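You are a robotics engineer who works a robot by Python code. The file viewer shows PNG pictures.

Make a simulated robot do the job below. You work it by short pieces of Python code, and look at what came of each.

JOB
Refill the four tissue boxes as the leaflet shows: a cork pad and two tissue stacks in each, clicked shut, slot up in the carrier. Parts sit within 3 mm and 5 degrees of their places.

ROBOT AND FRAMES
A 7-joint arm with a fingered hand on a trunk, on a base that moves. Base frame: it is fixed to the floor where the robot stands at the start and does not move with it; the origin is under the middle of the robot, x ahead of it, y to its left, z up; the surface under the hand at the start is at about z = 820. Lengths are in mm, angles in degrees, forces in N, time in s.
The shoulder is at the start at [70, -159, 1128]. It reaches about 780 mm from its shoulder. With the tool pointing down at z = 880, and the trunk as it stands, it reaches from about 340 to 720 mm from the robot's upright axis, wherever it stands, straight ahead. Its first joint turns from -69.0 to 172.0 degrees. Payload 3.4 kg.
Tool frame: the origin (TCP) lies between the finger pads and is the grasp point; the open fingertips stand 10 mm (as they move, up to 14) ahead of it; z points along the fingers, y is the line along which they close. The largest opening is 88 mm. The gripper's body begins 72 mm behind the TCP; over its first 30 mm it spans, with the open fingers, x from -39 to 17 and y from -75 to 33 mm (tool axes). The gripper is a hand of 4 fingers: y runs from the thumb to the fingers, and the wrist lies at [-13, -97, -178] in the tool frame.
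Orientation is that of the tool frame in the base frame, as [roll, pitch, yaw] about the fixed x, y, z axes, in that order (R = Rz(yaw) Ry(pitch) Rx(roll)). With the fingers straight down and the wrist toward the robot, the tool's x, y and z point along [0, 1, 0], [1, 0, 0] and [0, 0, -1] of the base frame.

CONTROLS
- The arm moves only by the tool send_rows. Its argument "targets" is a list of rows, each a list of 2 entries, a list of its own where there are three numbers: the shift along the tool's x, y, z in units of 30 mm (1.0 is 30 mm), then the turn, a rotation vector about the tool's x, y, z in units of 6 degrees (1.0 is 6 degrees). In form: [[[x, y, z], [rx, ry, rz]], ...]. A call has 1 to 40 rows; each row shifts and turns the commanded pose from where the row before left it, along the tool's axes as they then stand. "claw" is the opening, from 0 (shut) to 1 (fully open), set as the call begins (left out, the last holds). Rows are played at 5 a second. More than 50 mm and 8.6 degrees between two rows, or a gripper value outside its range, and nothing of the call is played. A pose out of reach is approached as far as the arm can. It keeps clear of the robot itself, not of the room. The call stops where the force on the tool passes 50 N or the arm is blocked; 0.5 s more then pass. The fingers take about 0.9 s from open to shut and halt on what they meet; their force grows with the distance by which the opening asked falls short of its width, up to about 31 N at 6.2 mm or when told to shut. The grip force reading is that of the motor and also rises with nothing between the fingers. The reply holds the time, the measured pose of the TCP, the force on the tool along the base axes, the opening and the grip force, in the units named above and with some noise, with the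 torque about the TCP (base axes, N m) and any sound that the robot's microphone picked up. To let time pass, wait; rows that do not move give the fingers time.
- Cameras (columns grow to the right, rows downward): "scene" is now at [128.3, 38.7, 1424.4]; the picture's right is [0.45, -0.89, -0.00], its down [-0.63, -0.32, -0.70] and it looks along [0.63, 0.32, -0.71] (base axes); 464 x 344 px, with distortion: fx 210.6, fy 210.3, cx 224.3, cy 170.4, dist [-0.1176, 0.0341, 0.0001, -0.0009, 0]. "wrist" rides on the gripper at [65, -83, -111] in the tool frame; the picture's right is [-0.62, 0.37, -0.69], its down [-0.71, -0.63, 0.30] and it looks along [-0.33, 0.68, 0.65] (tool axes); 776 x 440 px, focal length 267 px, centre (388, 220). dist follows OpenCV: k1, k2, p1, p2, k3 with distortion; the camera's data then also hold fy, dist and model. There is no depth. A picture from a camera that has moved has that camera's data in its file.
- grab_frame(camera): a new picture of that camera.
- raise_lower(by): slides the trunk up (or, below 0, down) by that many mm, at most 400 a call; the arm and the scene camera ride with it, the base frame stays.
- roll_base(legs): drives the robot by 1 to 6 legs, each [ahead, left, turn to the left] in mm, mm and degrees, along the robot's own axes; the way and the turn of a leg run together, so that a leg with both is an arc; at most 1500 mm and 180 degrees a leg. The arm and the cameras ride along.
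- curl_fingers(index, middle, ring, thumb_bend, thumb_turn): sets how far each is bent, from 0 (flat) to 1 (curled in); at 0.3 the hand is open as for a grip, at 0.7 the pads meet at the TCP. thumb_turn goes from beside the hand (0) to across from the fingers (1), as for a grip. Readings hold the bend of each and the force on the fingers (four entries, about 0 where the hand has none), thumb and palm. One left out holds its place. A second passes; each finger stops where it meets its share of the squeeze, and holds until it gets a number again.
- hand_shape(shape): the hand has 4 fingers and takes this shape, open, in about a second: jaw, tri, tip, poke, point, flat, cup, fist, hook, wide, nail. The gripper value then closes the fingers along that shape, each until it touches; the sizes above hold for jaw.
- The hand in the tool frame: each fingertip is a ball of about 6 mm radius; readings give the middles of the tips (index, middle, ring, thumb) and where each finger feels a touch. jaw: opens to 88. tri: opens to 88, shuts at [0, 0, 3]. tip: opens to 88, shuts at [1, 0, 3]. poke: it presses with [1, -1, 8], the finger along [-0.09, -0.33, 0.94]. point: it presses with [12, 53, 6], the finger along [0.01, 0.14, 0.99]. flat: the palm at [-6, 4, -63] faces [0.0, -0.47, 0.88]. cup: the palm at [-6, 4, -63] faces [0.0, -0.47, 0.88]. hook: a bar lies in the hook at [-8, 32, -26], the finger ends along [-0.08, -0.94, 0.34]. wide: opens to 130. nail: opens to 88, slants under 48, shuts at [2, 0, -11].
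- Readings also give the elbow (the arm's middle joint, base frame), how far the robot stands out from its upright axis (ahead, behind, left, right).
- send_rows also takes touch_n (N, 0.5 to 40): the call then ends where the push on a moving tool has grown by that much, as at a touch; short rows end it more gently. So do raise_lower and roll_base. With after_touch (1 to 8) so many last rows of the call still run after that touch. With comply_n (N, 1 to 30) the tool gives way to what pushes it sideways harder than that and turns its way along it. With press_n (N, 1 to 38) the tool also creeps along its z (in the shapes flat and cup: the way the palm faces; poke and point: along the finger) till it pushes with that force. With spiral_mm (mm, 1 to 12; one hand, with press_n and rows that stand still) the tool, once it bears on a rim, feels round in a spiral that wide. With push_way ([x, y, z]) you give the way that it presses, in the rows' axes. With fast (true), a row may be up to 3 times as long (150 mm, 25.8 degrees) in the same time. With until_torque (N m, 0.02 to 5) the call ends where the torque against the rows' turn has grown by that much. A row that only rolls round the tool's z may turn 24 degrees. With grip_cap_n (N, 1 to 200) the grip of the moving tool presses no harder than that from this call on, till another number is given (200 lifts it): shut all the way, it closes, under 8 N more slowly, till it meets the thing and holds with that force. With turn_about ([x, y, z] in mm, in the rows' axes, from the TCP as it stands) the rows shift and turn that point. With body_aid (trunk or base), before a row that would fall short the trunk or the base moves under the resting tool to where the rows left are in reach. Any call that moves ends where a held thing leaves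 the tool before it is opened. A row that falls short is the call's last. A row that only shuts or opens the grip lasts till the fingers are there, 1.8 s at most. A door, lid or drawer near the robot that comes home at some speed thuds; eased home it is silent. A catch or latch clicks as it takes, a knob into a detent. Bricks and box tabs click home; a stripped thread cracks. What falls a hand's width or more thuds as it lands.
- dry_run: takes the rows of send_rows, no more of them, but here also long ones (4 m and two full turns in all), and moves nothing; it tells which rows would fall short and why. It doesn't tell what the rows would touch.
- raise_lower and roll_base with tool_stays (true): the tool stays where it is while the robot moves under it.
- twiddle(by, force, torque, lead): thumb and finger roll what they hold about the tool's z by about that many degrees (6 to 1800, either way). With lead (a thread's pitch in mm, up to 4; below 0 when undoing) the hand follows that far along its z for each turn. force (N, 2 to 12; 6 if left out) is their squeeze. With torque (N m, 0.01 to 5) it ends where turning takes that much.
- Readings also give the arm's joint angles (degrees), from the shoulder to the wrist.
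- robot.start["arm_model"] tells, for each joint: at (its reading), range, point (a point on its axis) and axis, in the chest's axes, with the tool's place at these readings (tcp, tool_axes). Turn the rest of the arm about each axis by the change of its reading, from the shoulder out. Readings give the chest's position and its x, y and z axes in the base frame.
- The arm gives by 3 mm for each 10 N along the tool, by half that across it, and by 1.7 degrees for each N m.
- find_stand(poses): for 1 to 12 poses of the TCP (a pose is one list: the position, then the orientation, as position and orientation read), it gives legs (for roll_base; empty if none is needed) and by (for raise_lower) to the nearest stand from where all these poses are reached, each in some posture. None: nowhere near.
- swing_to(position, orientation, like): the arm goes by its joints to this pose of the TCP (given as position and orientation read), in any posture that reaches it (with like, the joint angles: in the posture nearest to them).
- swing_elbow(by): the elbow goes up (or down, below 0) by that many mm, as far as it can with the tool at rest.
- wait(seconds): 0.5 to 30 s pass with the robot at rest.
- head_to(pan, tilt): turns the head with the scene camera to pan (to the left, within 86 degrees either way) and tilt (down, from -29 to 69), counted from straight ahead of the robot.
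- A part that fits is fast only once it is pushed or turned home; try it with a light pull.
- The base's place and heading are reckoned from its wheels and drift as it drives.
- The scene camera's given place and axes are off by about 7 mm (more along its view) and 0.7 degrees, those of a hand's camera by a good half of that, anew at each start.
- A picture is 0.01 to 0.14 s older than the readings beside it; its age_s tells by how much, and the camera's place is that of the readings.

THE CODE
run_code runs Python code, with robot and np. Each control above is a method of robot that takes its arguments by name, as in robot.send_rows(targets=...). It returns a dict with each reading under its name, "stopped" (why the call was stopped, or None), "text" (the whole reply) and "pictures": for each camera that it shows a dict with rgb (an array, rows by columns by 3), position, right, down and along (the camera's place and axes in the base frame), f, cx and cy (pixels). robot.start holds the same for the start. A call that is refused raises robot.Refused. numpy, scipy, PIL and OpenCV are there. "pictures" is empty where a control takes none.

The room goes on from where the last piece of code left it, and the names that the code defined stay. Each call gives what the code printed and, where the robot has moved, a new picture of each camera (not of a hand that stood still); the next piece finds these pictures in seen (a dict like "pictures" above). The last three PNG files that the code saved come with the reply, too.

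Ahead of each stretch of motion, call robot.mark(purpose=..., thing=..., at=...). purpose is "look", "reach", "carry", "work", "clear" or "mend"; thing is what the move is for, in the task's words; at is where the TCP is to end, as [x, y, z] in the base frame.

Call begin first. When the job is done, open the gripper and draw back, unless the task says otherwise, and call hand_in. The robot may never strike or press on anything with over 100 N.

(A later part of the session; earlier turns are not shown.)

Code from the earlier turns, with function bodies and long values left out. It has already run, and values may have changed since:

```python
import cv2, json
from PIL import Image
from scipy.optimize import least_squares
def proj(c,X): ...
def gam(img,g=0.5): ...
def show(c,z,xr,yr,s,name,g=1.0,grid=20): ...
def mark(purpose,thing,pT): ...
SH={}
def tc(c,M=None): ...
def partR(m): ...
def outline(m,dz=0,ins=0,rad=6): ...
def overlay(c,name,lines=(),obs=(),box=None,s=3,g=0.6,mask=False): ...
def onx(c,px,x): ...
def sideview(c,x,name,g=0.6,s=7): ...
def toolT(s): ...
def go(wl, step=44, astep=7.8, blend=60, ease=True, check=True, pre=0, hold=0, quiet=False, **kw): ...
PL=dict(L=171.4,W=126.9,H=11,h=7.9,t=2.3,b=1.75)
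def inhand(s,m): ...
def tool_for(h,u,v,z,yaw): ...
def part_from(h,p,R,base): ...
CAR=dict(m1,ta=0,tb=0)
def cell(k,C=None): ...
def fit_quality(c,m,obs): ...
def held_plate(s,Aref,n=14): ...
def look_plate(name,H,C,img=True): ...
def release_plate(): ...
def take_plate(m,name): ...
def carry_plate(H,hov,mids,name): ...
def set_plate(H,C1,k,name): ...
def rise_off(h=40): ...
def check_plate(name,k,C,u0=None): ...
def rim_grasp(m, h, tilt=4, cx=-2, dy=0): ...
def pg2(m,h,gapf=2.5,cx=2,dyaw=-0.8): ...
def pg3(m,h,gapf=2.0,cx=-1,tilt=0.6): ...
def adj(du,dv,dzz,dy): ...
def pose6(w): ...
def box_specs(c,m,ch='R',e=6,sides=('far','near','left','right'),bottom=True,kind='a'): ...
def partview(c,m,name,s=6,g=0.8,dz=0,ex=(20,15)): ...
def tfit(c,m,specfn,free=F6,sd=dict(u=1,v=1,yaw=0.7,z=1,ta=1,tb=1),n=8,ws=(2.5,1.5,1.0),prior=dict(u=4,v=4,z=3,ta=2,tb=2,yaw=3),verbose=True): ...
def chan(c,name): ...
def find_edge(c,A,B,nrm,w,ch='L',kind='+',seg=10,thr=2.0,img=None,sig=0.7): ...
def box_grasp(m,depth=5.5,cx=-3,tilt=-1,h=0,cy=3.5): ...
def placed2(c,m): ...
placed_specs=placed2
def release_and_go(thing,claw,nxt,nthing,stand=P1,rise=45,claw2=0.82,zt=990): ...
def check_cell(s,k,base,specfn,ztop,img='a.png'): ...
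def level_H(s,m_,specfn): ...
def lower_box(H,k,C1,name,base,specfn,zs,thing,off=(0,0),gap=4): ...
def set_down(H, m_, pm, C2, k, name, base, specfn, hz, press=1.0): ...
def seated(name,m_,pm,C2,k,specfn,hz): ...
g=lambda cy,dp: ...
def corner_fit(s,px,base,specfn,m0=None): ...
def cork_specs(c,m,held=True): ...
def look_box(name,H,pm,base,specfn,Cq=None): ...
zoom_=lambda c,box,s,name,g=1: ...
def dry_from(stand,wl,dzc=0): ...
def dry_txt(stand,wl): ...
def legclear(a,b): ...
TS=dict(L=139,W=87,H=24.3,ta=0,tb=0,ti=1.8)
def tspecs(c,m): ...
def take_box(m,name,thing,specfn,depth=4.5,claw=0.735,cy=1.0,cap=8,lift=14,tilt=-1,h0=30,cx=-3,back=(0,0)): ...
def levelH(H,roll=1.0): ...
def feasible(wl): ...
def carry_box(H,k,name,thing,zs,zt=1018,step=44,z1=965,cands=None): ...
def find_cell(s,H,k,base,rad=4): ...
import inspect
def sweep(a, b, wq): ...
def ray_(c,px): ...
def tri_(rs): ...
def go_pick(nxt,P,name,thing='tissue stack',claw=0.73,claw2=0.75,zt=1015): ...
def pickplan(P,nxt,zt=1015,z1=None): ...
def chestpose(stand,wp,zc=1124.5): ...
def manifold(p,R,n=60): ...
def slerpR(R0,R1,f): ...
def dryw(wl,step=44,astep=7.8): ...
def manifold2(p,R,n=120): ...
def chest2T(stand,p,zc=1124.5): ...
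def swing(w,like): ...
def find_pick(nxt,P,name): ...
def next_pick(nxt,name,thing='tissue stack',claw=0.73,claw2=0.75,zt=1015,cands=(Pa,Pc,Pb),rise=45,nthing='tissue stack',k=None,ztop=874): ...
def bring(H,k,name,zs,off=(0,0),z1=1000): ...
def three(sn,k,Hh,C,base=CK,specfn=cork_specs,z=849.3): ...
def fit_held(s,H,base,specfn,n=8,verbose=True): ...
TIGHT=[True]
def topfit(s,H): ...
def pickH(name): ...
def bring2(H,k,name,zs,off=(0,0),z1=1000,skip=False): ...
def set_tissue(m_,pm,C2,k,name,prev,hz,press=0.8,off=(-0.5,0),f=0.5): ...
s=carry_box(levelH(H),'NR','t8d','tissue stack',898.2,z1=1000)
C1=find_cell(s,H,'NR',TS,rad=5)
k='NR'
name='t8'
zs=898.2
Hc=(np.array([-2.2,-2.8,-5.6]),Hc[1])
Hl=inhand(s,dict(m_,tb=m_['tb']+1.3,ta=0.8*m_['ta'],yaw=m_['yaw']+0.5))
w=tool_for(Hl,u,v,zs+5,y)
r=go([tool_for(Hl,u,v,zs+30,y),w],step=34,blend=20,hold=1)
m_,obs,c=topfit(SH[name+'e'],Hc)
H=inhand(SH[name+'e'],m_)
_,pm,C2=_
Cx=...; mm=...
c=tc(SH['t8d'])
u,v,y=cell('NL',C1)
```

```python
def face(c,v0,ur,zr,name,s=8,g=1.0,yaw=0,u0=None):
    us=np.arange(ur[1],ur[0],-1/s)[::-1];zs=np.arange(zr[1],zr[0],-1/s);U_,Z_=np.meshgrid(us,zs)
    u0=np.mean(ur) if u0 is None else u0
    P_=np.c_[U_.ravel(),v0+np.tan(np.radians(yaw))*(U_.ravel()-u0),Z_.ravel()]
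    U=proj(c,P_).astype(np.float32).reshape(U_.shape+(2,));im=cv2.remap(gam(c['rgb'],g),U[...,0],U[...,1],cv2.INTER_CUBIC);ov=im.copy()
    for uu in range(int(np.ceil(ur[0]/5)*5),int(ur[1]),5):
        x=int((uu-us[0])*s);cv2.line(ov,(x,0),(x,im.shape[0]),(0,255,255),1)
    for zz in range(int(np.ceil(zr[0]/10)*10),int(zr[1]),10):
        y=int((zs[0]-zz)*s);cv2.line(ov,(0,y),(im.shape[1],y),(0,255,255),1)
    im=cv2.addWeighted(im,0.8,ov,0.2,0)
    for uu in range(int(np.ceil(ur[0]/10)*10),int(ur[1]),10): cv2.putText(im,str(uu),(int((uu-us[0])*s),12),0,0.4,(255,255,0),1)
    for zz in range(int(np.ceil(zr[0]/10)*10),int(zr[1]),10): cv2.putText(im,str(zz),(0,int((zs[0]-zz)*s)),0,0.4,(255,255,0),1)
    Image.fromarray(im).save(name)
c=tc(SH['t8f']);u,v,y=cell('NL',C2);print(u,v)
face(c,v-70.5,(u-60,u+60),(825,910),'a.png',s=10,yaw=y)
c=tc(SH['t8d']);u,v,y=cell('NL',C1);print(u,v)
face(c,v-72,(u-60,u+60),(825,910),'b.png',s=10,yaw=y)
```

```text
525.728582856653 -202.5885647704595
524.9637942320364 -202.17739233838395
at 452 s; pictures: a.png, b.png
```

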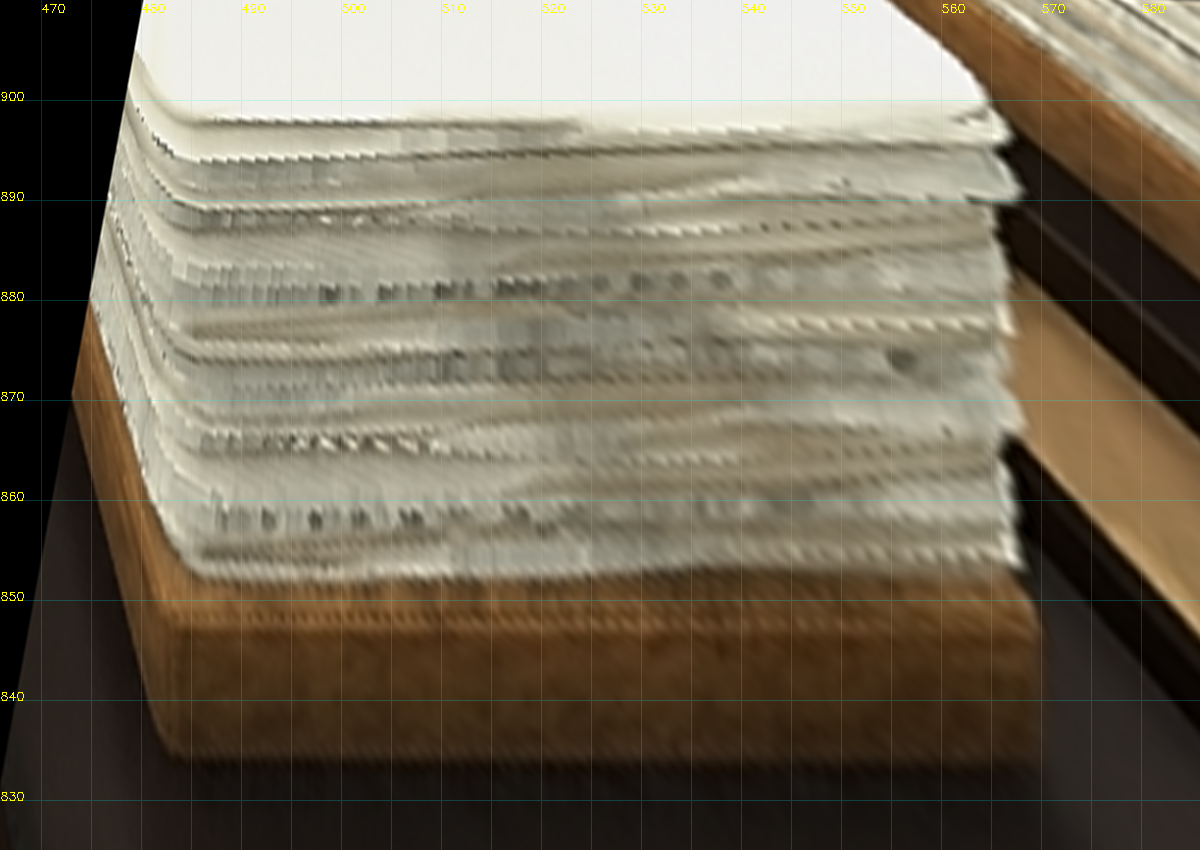

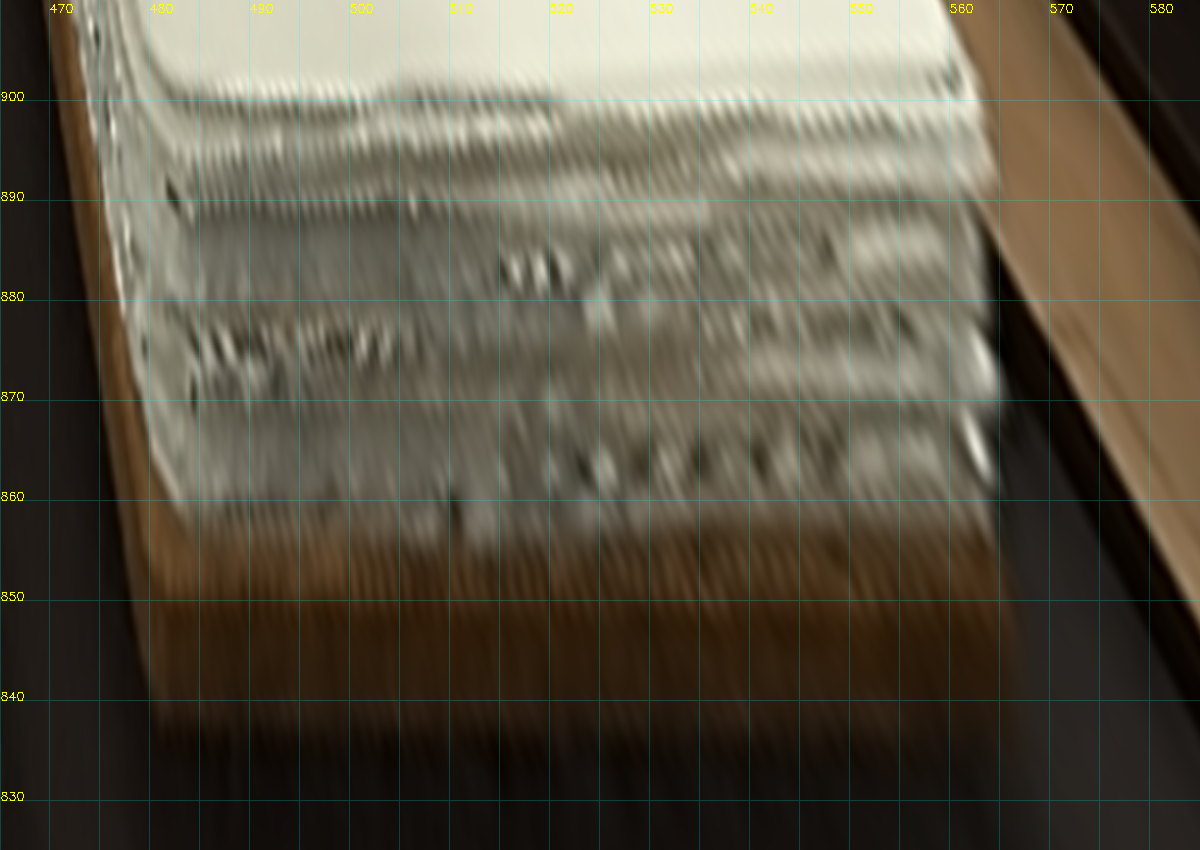

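```python
def montage(names,file,g=0.6,sc=1.0):
    ims=[cv2.resize(gam(SH[n]['rgb'],g),None,fx=sc,fy=sc,interpolation=cv2.INTER_CUBIC) for n in names]
    for im,n in zip(ims,names): cv2.putText(im,n,(5,20),0,0.7,(255,255,0),2)
    while len(ims)%2: ims.append(ims[0]*0)
    Image.fromarray(np.vstack([np.hstack(ims[i:i+2]) for i in range(0,len(ims),2)])).save(file)
vis=[]
for n,s_ in SH.items():
    if 'F' not in s_: continue
    c=tc(s_);sc_=[]
    for X in ((587,103,968),(789,91,968)):
        d_=np.array(X)-c['position'];q=proj(c,[X])[0]
        ok=d_@c['along']>50 and 20<q[0]<756 and 20<q[1]<420 and not c['mask'][int(q[1]),int(q[0])]
        sc_.append((round(np.linalg.norm(d_)),round(-d_[2])) if ok else None)
    if any(sc_): vis.append((n,sc_))
print(vis)
montage(['k1n','p4i','t30','t70'],'a.png')
```

```text
[('W0', [(350, 291), (492, 291)]), ('p2a', [None, (351, 178)]), ('p2b', [(318, 21), None]), ('p2c', [(318, 5), None]), ('p2d', [(320, 27), None]), ('p4a', [None, (335, 160)]), ('p4b', [(313, -2), None]), ('p4c', [(314, -17), None]), ('p4c2', [(314, -17), None]), ('p4c3', [(312, -16), None]), ('p4c4', [(312, -16), None]), ('p4c5', [(313, -15), None]), ('p4f', [(313, -5), None]), ('p4g', [(307, -17), None]), ('p4h', [(307, -17), None]), ('p4d', [(307, 7), None]), ('p4d2', [(307, 7), None]), ('p4i', [(324, 80), None]), ('p4n', [(300, -1), None]), ('p4o', [(303, -16), None]), ('p4p', [(302, -17), None]), ('p4q', [(303, 3), None]), ('p4r', [(303, 3), None]), ('p4s', [(309, -15), None]), ('p4t', [(310, -15), None]), ('p4u', [(307, 4), None]), ('k2g', [None, (281, 133)]), ('t1a', [None, (552, 161)]), ('t30', [None, (318, 157)]), ('t70', [None, (324, 148)])]
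at 452 s; pictures: a.png
```

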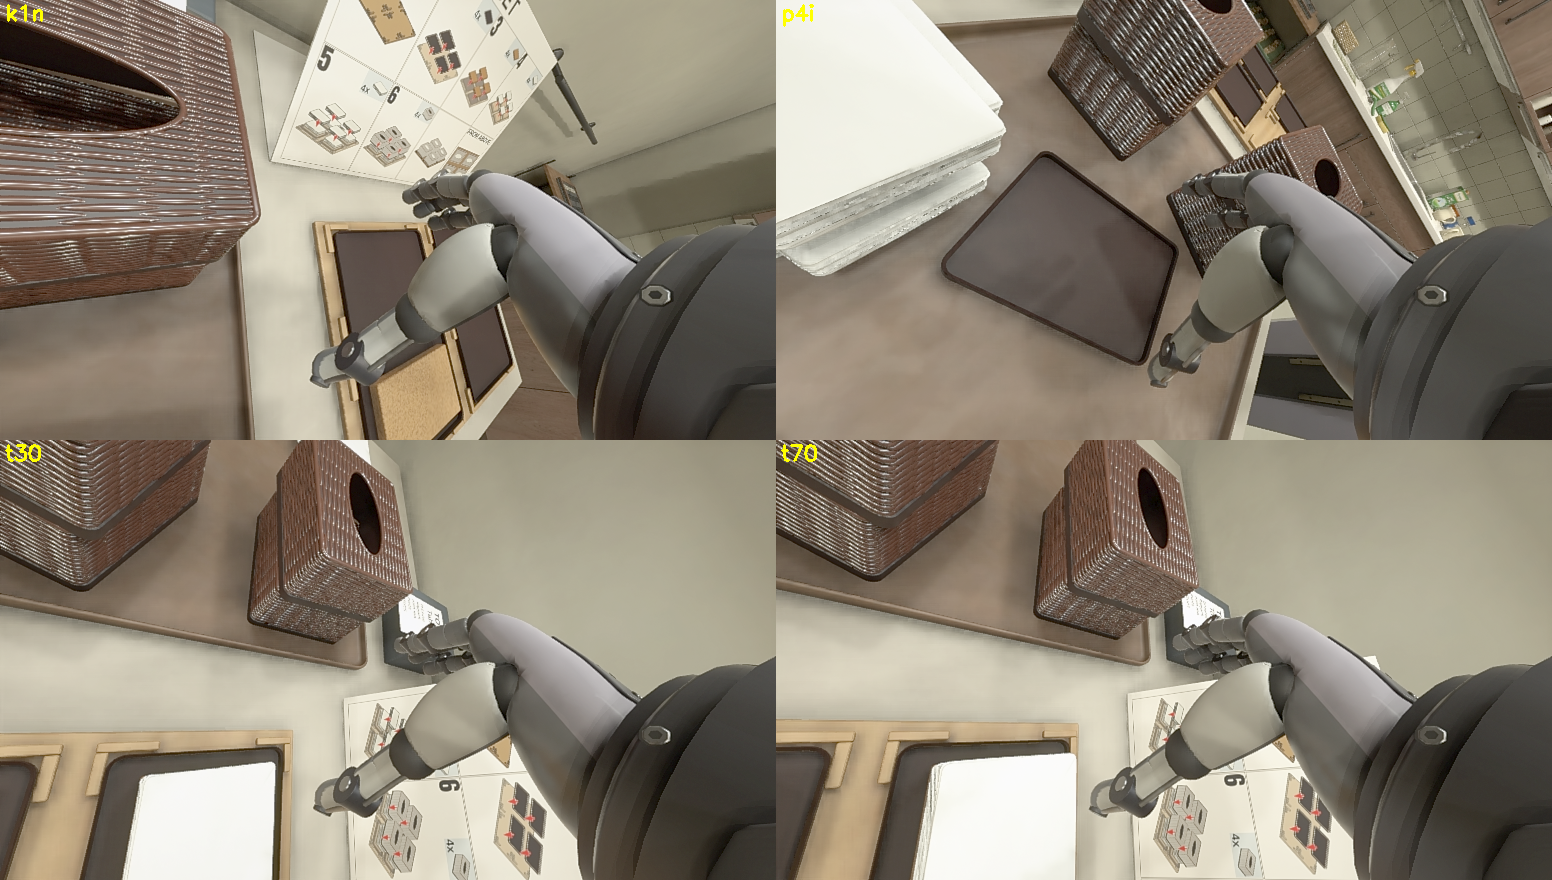

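```python
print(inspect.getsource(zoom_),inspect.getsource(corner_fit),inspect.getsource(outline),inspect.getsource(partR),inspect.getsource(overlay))
zoom_(SH['t70'],(220,0,450,220),6,'a.png',0.55)
zoom_(SH['k1n'],(0,0,300,320),4.5,'b.png',0.55)
zoom_(SH['k2g'],(0,0,776,440),2,'c.png',0.6)
```

```text
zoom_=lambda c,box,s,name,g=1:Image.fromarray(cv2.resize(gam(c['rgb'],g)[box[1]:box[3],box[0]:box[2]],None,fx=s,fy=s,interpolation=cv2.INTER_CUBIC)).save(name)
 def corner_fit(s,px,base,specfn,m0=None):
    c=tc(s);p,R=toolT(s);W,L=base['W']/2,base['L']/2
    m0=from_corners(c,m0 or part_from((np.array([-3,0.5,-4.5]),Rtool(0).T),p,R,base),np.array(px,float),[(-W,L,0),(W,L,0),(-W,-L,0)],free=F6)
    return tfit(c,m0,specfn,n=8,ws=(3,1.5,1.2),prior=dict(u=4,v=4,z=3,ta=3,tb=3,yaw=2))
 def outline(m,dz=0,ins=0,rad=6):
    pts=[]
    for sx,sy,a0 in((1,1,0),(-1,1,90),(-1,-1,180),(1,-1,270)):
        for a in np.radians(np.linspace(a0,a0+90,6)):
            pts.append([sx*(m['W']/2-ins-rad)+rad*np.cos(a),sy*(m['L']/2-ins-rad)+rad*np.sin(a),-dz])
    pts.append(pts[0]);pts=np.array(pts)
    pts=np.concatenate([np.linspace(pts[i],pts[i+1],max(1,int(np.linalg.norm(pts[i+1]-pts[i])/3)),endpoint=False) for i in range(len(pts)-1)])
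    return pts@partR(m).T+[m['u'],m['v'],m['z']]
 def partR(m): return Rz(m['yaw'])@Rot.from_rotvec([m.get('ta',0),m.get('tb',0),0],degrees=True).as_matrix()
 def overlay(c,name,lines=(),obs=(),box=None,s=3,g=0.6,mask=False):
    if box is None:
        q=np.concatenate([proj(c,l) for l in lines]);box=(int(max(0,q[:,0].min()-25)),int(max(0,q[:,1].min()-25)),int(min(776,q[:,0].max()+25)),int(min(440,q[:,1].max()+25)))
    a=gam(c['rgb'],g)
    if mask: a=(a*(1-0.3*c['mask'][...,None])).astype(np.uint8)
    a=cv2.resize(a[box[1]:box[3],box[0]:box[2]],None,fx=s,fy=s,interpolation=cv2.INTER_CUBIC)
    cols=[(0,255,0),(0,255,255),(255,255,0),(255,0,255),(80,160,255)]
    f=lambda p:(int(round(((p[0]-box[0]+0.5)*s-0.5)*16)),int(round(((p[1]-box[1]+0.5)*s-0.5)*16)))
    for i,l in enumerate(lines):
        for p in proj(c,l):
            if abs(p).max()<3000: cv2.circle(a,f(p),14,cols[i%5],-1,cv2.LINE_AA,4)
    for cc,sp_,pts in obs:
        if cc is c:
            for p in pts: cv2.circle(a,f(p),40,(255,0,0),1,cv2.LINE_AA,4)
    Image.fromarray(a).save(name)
at 452 s; pictures: a.png, b.png, c.png
```

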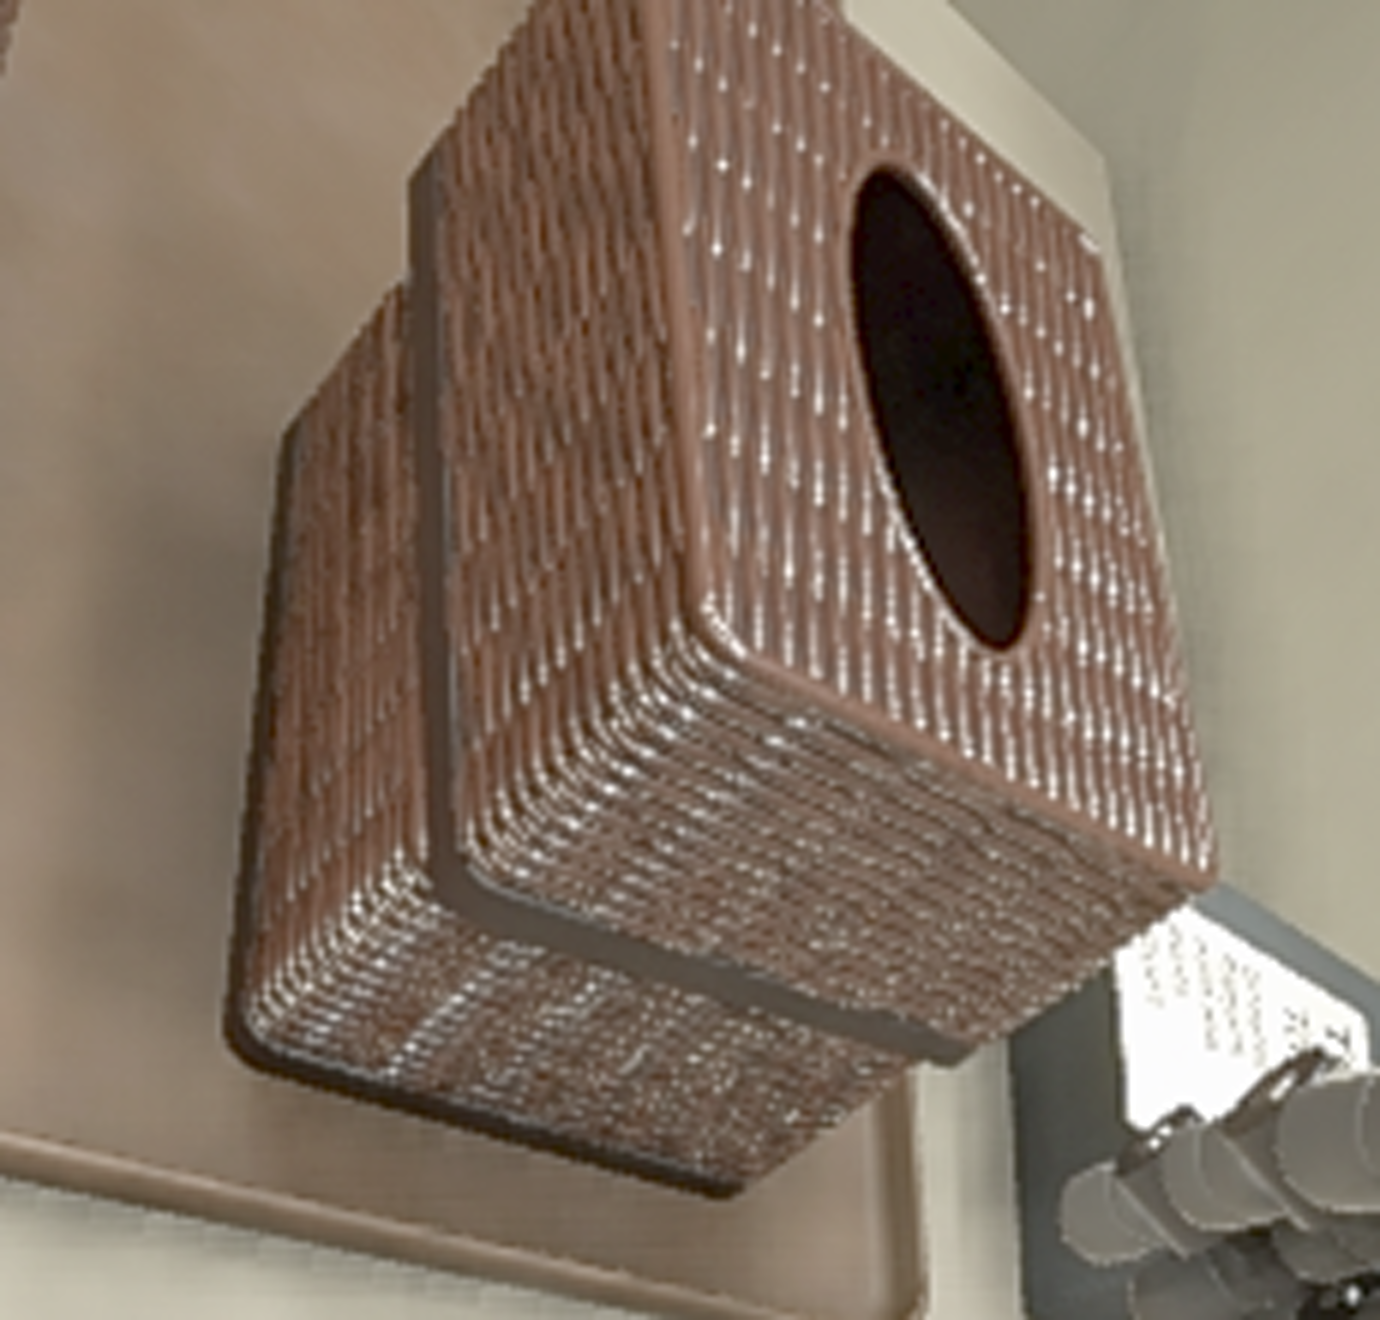

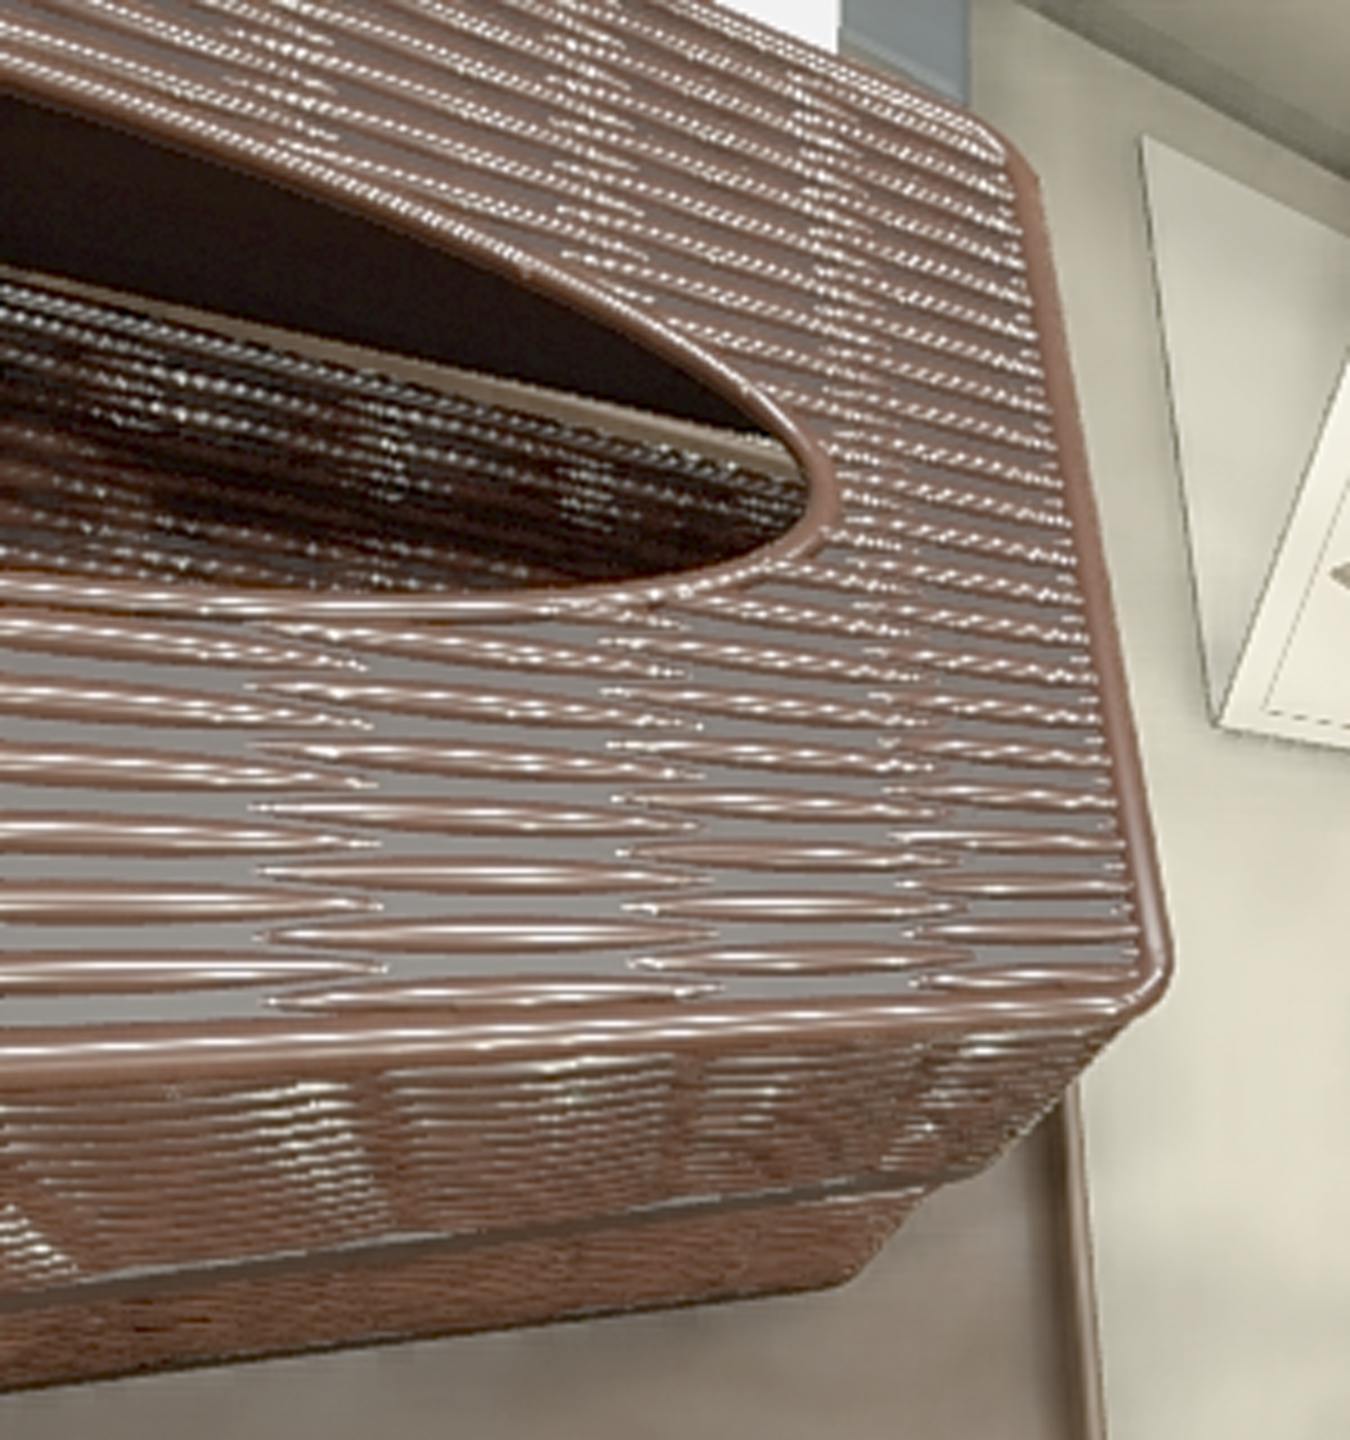

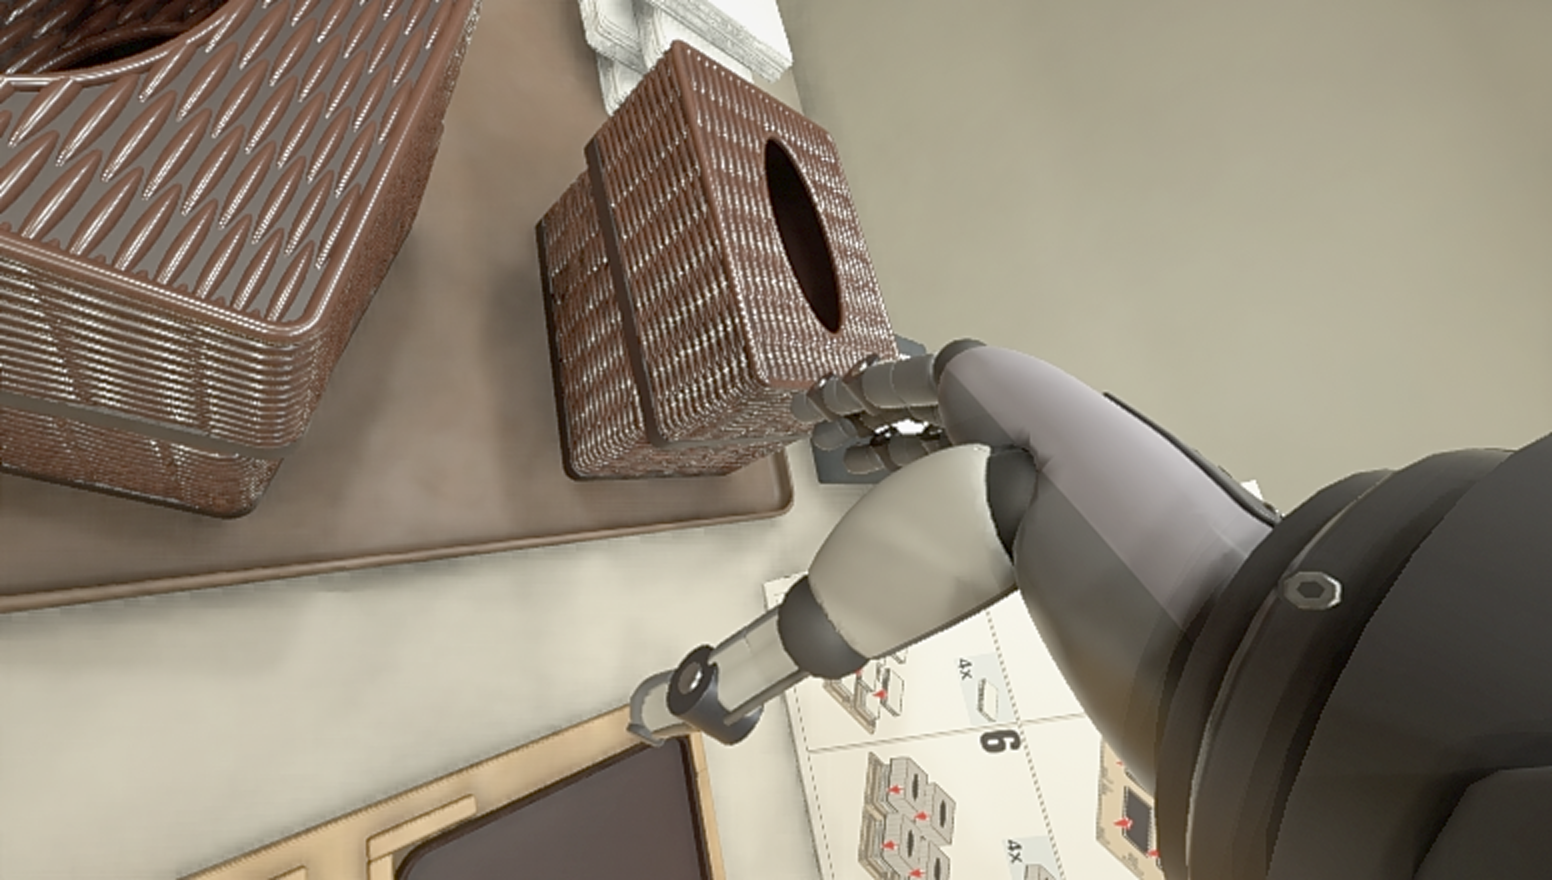

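```python
CV=dict(L=165.,W=120.5,H=72.3,sa=55.,sb=20.,rad=8.,bh=8.,ta=0,tb=0)
def cv_pts(m,loc): return np.atleast_2d(loc)@partR(m).T+[m['u'],m['v'],m['z']]
def slot_line(m,dz=1.5,n=72):
    a=np.linspace(0,2*np.pi,n,endpoint=False);return cv_pts(m,np.c_[m['sb']*np.cos(a),m['sa']*np.sin(a),np.full(n,-dz)])
def cv_lines(m): return [outline(m,1.5,rad=m['rad']),outline(m,m['H'],rad=m['rad']),slot_line(m),outline(m,m['H']-m['bh'],rad=m['rad'])]
def curve_dist(c,line,px):
    q=proj(c,line);A=q;B=np.roll(q,-1,0);d=B-A;L2=(d**2).sum(1)+1e-9;out=[]
    for p in np.atleast_2d(px):
        t=np.clip(((p-A)*d).sum(1)/L2,0,1);e=p-(A+t[:,None]*d);j=np.argmin((e**2).sum(1))
        out.append((e[j,0]*d[j,1]-e[j,1]*d[j,0])/np.sqrt(L2[j]) if 0<t[j]<1 else np.linalg.norm(e[j]))
    return np.array(out)
f6=lambda P,o,s:(np.array(P,float)+0.5)/s-0.5+o
picks={'t70':dict(slot=f6([(885,163),(852,230),(862,380),(900,520),(960,625),(1000,652),(1030,590),(1025,430),(985,300),(930,200)],(220,0),6),
   top=f6([(850,25),(1000,165),(1090,250),(1130,420),(1180,680),(1212,850),(1100,850),(900,740),(760,668),(690,560),(670,300),(650,60)],(220,0),6),
   bot=f6([(408,200),(412,450),(425,850),(520,955),(700,1003),(900,1055)],(220,0),6),
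   low=f6([(278,450),(255,700),(226,1000),(300,1087),(500,1143),(700,1195)],(220,0),6)),
 'k2g':dict(slot=f6([(773,138),(765,165),(780,235),(810,305),(835,333),(840,300),(820,220),(795,165)],(0,0),2),
   top=f6([(700,52),(780,98),(835,150),(865,255),(890,340),(680,70),(715,220),(750,355)],(0,0),2),
   bot=f6([(587,160),(615,290),(648,425)],(0,0),2),low=f6([(536,235),(550,360),(563,460),(620,479),(710,477)],(0,0),2)),
 'k1n':dict(slot=f6([(10,85),(250,160),(500,278),(700,380),(790,450),(806,500),(760,548),(600,582),(350,594),(100,575)],(0,0),4.5),
   top=f6([(760,18),(950,100),(1045,220),(1090,480),(1150,820),(1100,1025),(700,1050),(100,1080)],(0,0),4.5),
   bot=f6([(20,1318),(500,1245),(900,1190)],(0,0),4.5),low=f6([(20,1390),(400,1340),(800,1290)],(0,0),4.5))}
cs={k:tc(SH[k]) for k in picks}
def unp(x):
    g=dict(CV,L=x[0],W=x[1],H=x[2],sa=x[3],sb=x[4]);out={}
    for i,k in enumerate(picks):
        du,dv,dzz,dy=x[11+4*i:15+4*i]
        out[k]=(dict(g,u=x[5]+du,v=x[6]+dv,z=823.3+2*x[2]+dzz,yaw=x[7]+dy),dict(g,u=x[8]+du,v=x[9]+dv,z=823.3+x[2]+dzz,yaw=x[10]+dy))
    return out
def res(x):
    R_=[]
    for k,(mt,ml) in unp(x).items():
        c=cs[k];p=picks[k];Ls=cv_lines(mt)
        R_+=[curve_dist(c,Ls[2],p['slot']),curve_dist(c,Ls[0],p['top'])*0.6,curve_dist(c,Ls[1],p['bot']),curve_dist(c,cv_lines(ml)[1],p['low'])]
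    R_.append(x[11:]/np.tile([6,6,0.7,0.6],3)*0.5);return np.concatenate(R_)
x0=np.r_[165,120,72.3,55,20,789,91,3,789,91,-3,np.zeros(12)]
so=least_squares(res,x0,loss='soft_l1',f_scale=0.7);print(so.x,np.std(so.fun))
for k,f in zip(picks,('a.png','b.png','c.png')):
    mt,ml=unp(so.x)[k];overlay(cs[k],f,cv_lines(mt)+[cv_lines(ml)[1]],[(cs[k],0,np.concatenate(list(picks[k].values())))],s=4,g=0.6)
```

```text
[158.39 113.07  77.27  51.69  19.61 775.9   91.14   2.83 776.03  92.68  -1.    -5.45   4.38   0.21   0.11   1.6   -1.07  -2.15   0.16   3.2   -3.     0.93
  -0.27] 0.8980538092743409
at 452 s; pictures: a.png, b.png, c.png
```

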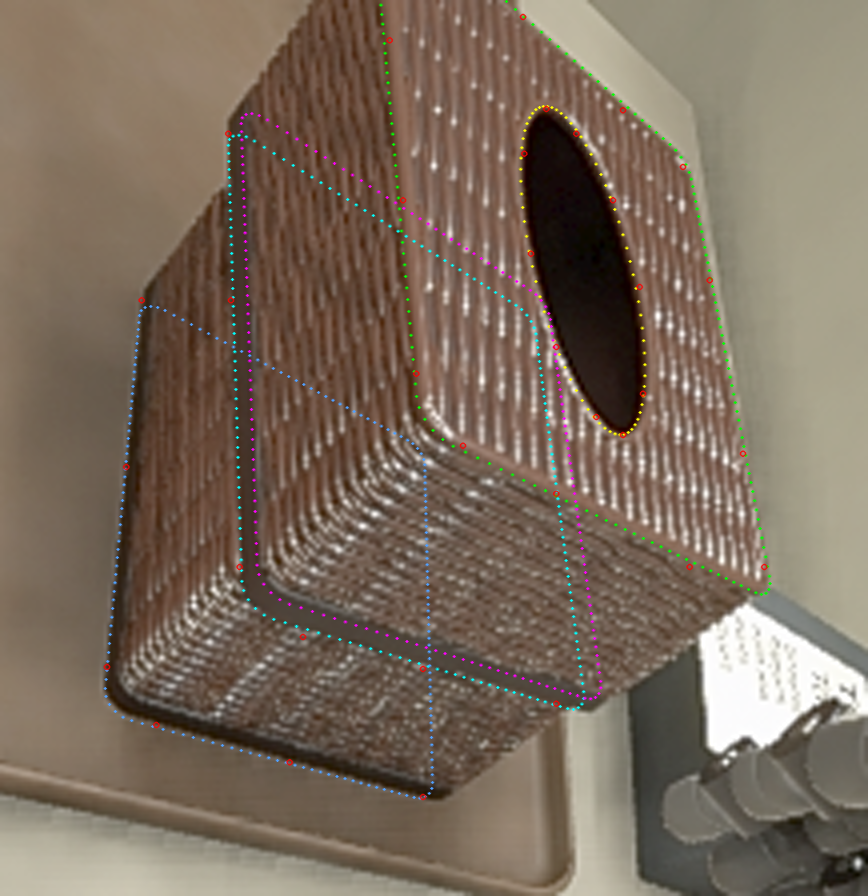

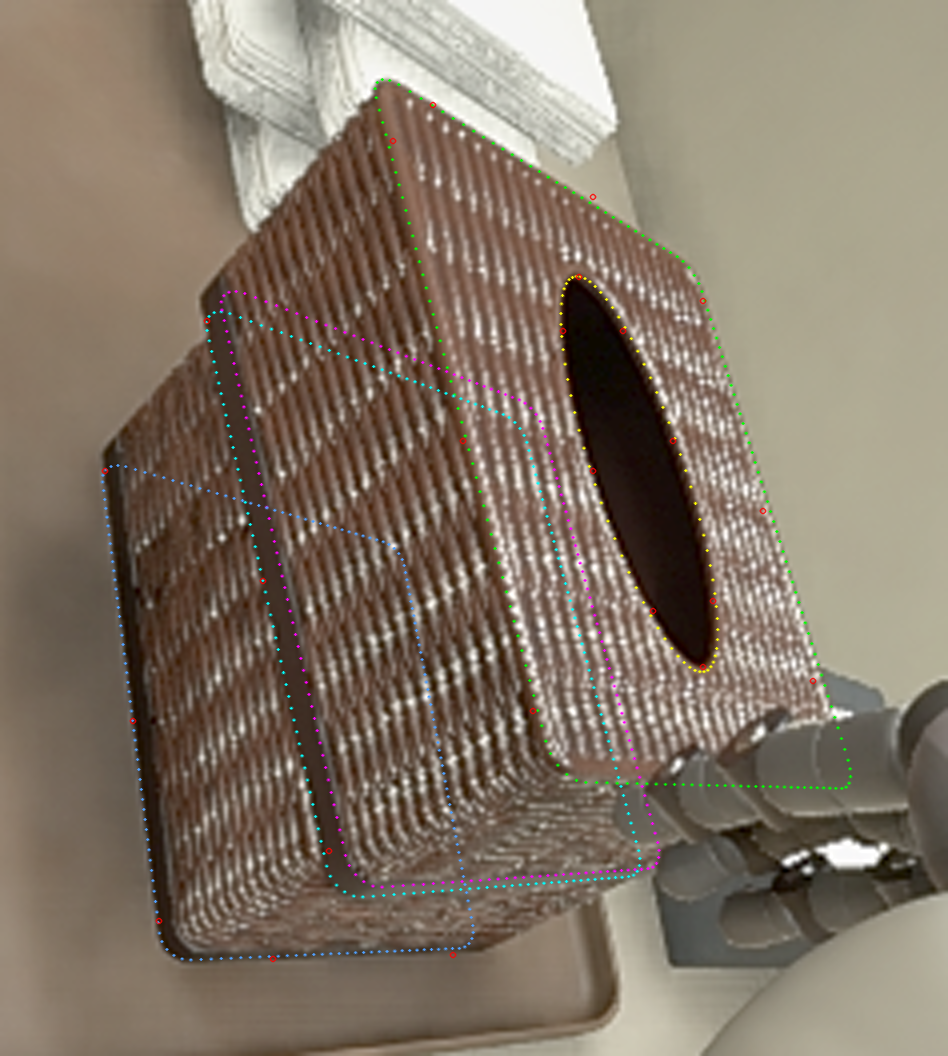

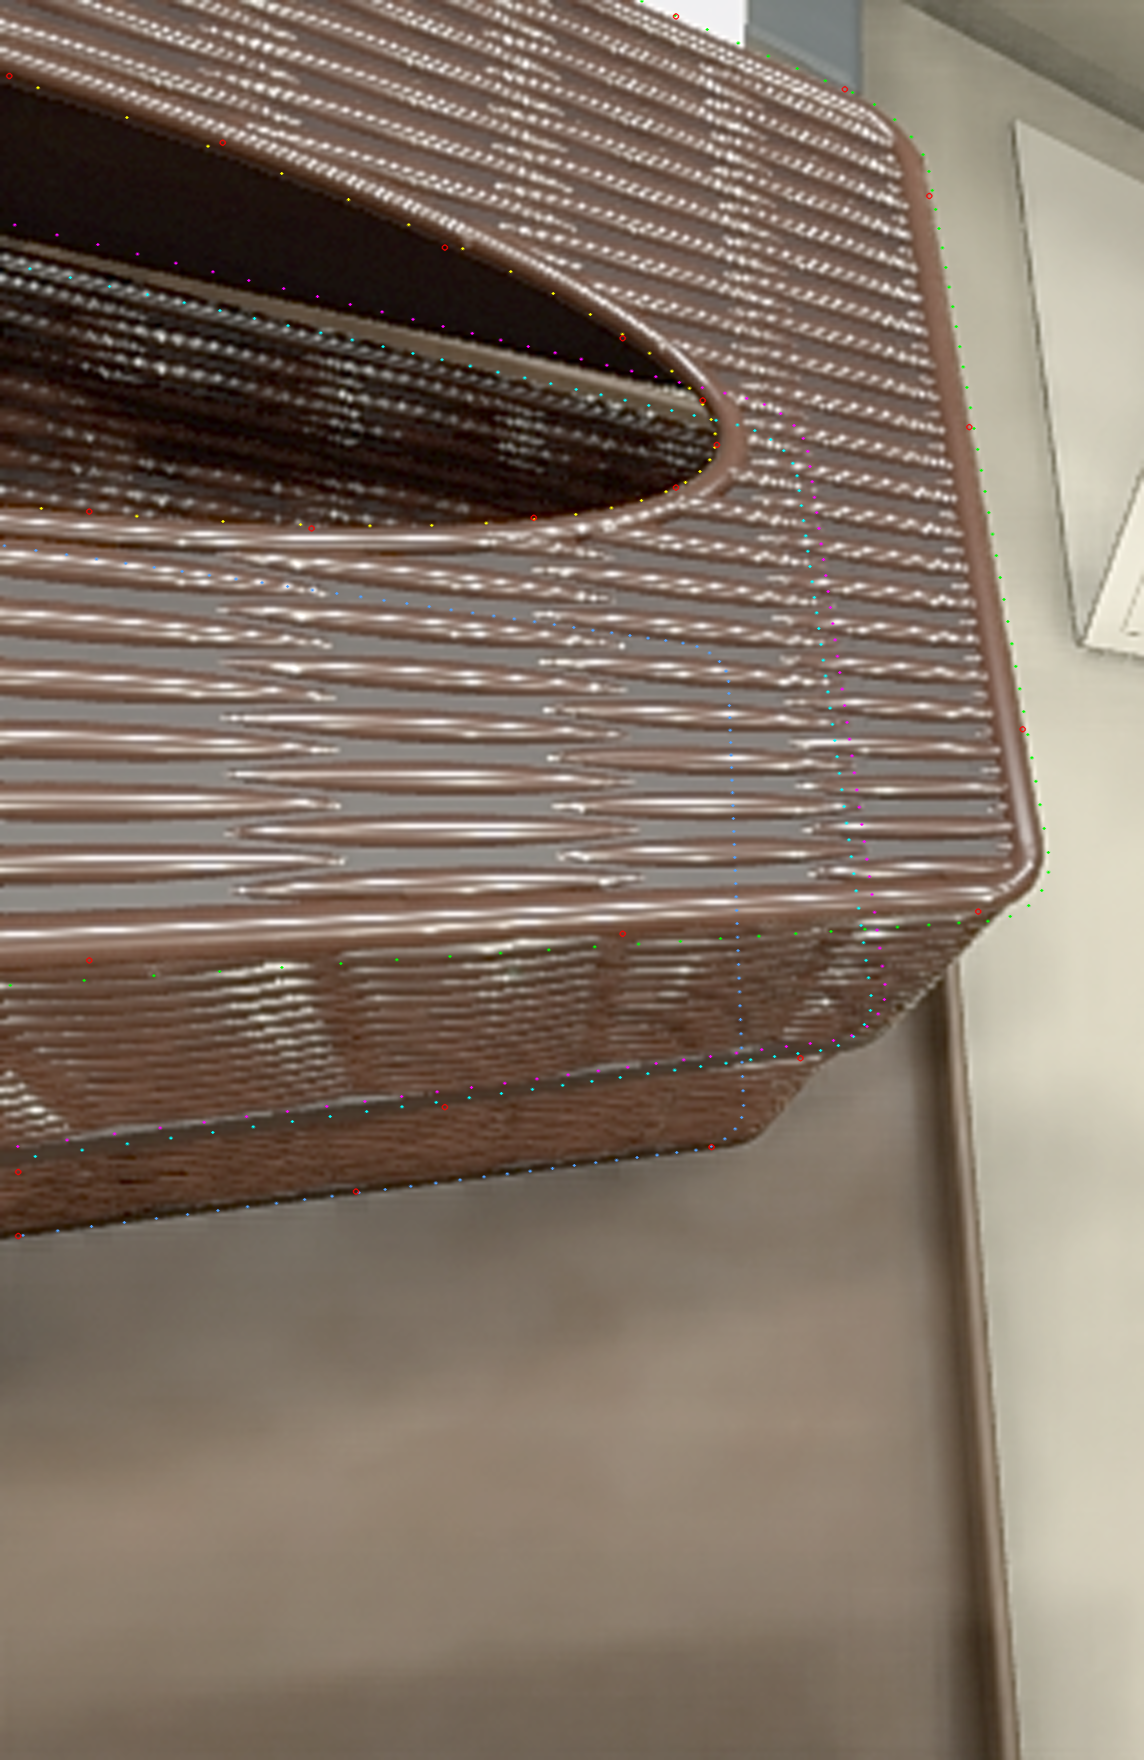

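```python
def cv_lines(m):
    b=dict(m,L=m['Lb'],W=m['Wb'])
    return [outline(m,1.5,rad=m['rad']),outline(b,m['H'],rad=m['radb']),slot_line(m),outline(b,m['H']-m['bh'],rad=m['radb'])]
CV.update(Lb=166,Wb=121,radb=8.,rad=6.)
picks['t70']['bot']=f6([(408,200),(412,450),(425,850),(520,950),(700,1003),(900,1055),(950,1067),(410,180)],(220,0),6)
picks['t70']['low']=f6([(281,435),(255,700),(226,1000),(300,1087),(500,1143),(700,1195),(735,1197)],(220,0),6)
picks['k2g']['top']=f6([(700,52),(765,95),(835,150),(865,255),(890,340),(677,70),(712,220),(750,355)],(0,0),2)
picks['k1n']['top']=f6([(740,12),(950,102),(1045,220),(1090,480),(1150,820),(1100,1025),(700,1053),(100,1088)],(0,0),4.5)
picks['k1n']['bot']=f6([(20,1312),(500,1243),(900,1190)],(0,0),4.5)
def unp(x):
    g=dict(CV,L=x[0],W=x[1],H=x[2],sa=x[3],sb=x[4],Lb=x[23],Wb=x[24]);out={}
    for i,k in enumerate(picks):
        du,dv,dzz,dy=x[11+4*i:15+4*i]
        out[k]=(dict(g,u=x[5]+du,v=x[6]+dv,z=823.3+2*x[2]+dzz,yaw=x[7]+dy),dict(g,u=x[8]+du,v=x[9]+dv,z=823.3+x[2]+dzz,yaw=x[10]+dy))
    return out
def res(x):
    R_=[]
    for k,(mt,ml) in unp(x).items():
        c=cs[k];p=picks[k];Ls=cv_lines(mt)
        R_+=[curve_dist(c,Ls[2],p['slot']),curve_dist(c,Ls[0],p['top'])*0.6,curve_dist(c,Ls[1],p['bot']),curve_dist(c,cv_lines(ml)[1],p['low'])]
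    R_.append(x[11:23]/np.tile([6,6,0.7,0.6],3)*0.5);return np.concatenate(R_)
so=least_squares(res,np.r_[so.x[:23],165,120],loss='soft_l1',f_scale=0.7);print(so.x,np.std(so.fun))
for k,f in zip(picks,('a.png','b.png','c.png')):
    mt,ml=unp(so.x)[k];overlay(cs[k],f,cv_lines(mt)+[cv_lines(ml)[1]],[(cs[k],0,np.concatenate(list(picks[k].values())))],s=4 if k!='k1n' else 2.5,g=0.6)
```

```text
[159.47 114.75  75.66  52.06  20.14 779.03  93.48   2.66 779.46  95.12  -1.09  -5.25   6.63   0.51   0.13   1.79  -0.44  -1.4   -0.09   2.85  -5.78   0.42
  -0.04 167.3  119.33] 0.5823232819179173
at 452 s; pictures: a.png, b.png, c.png
```

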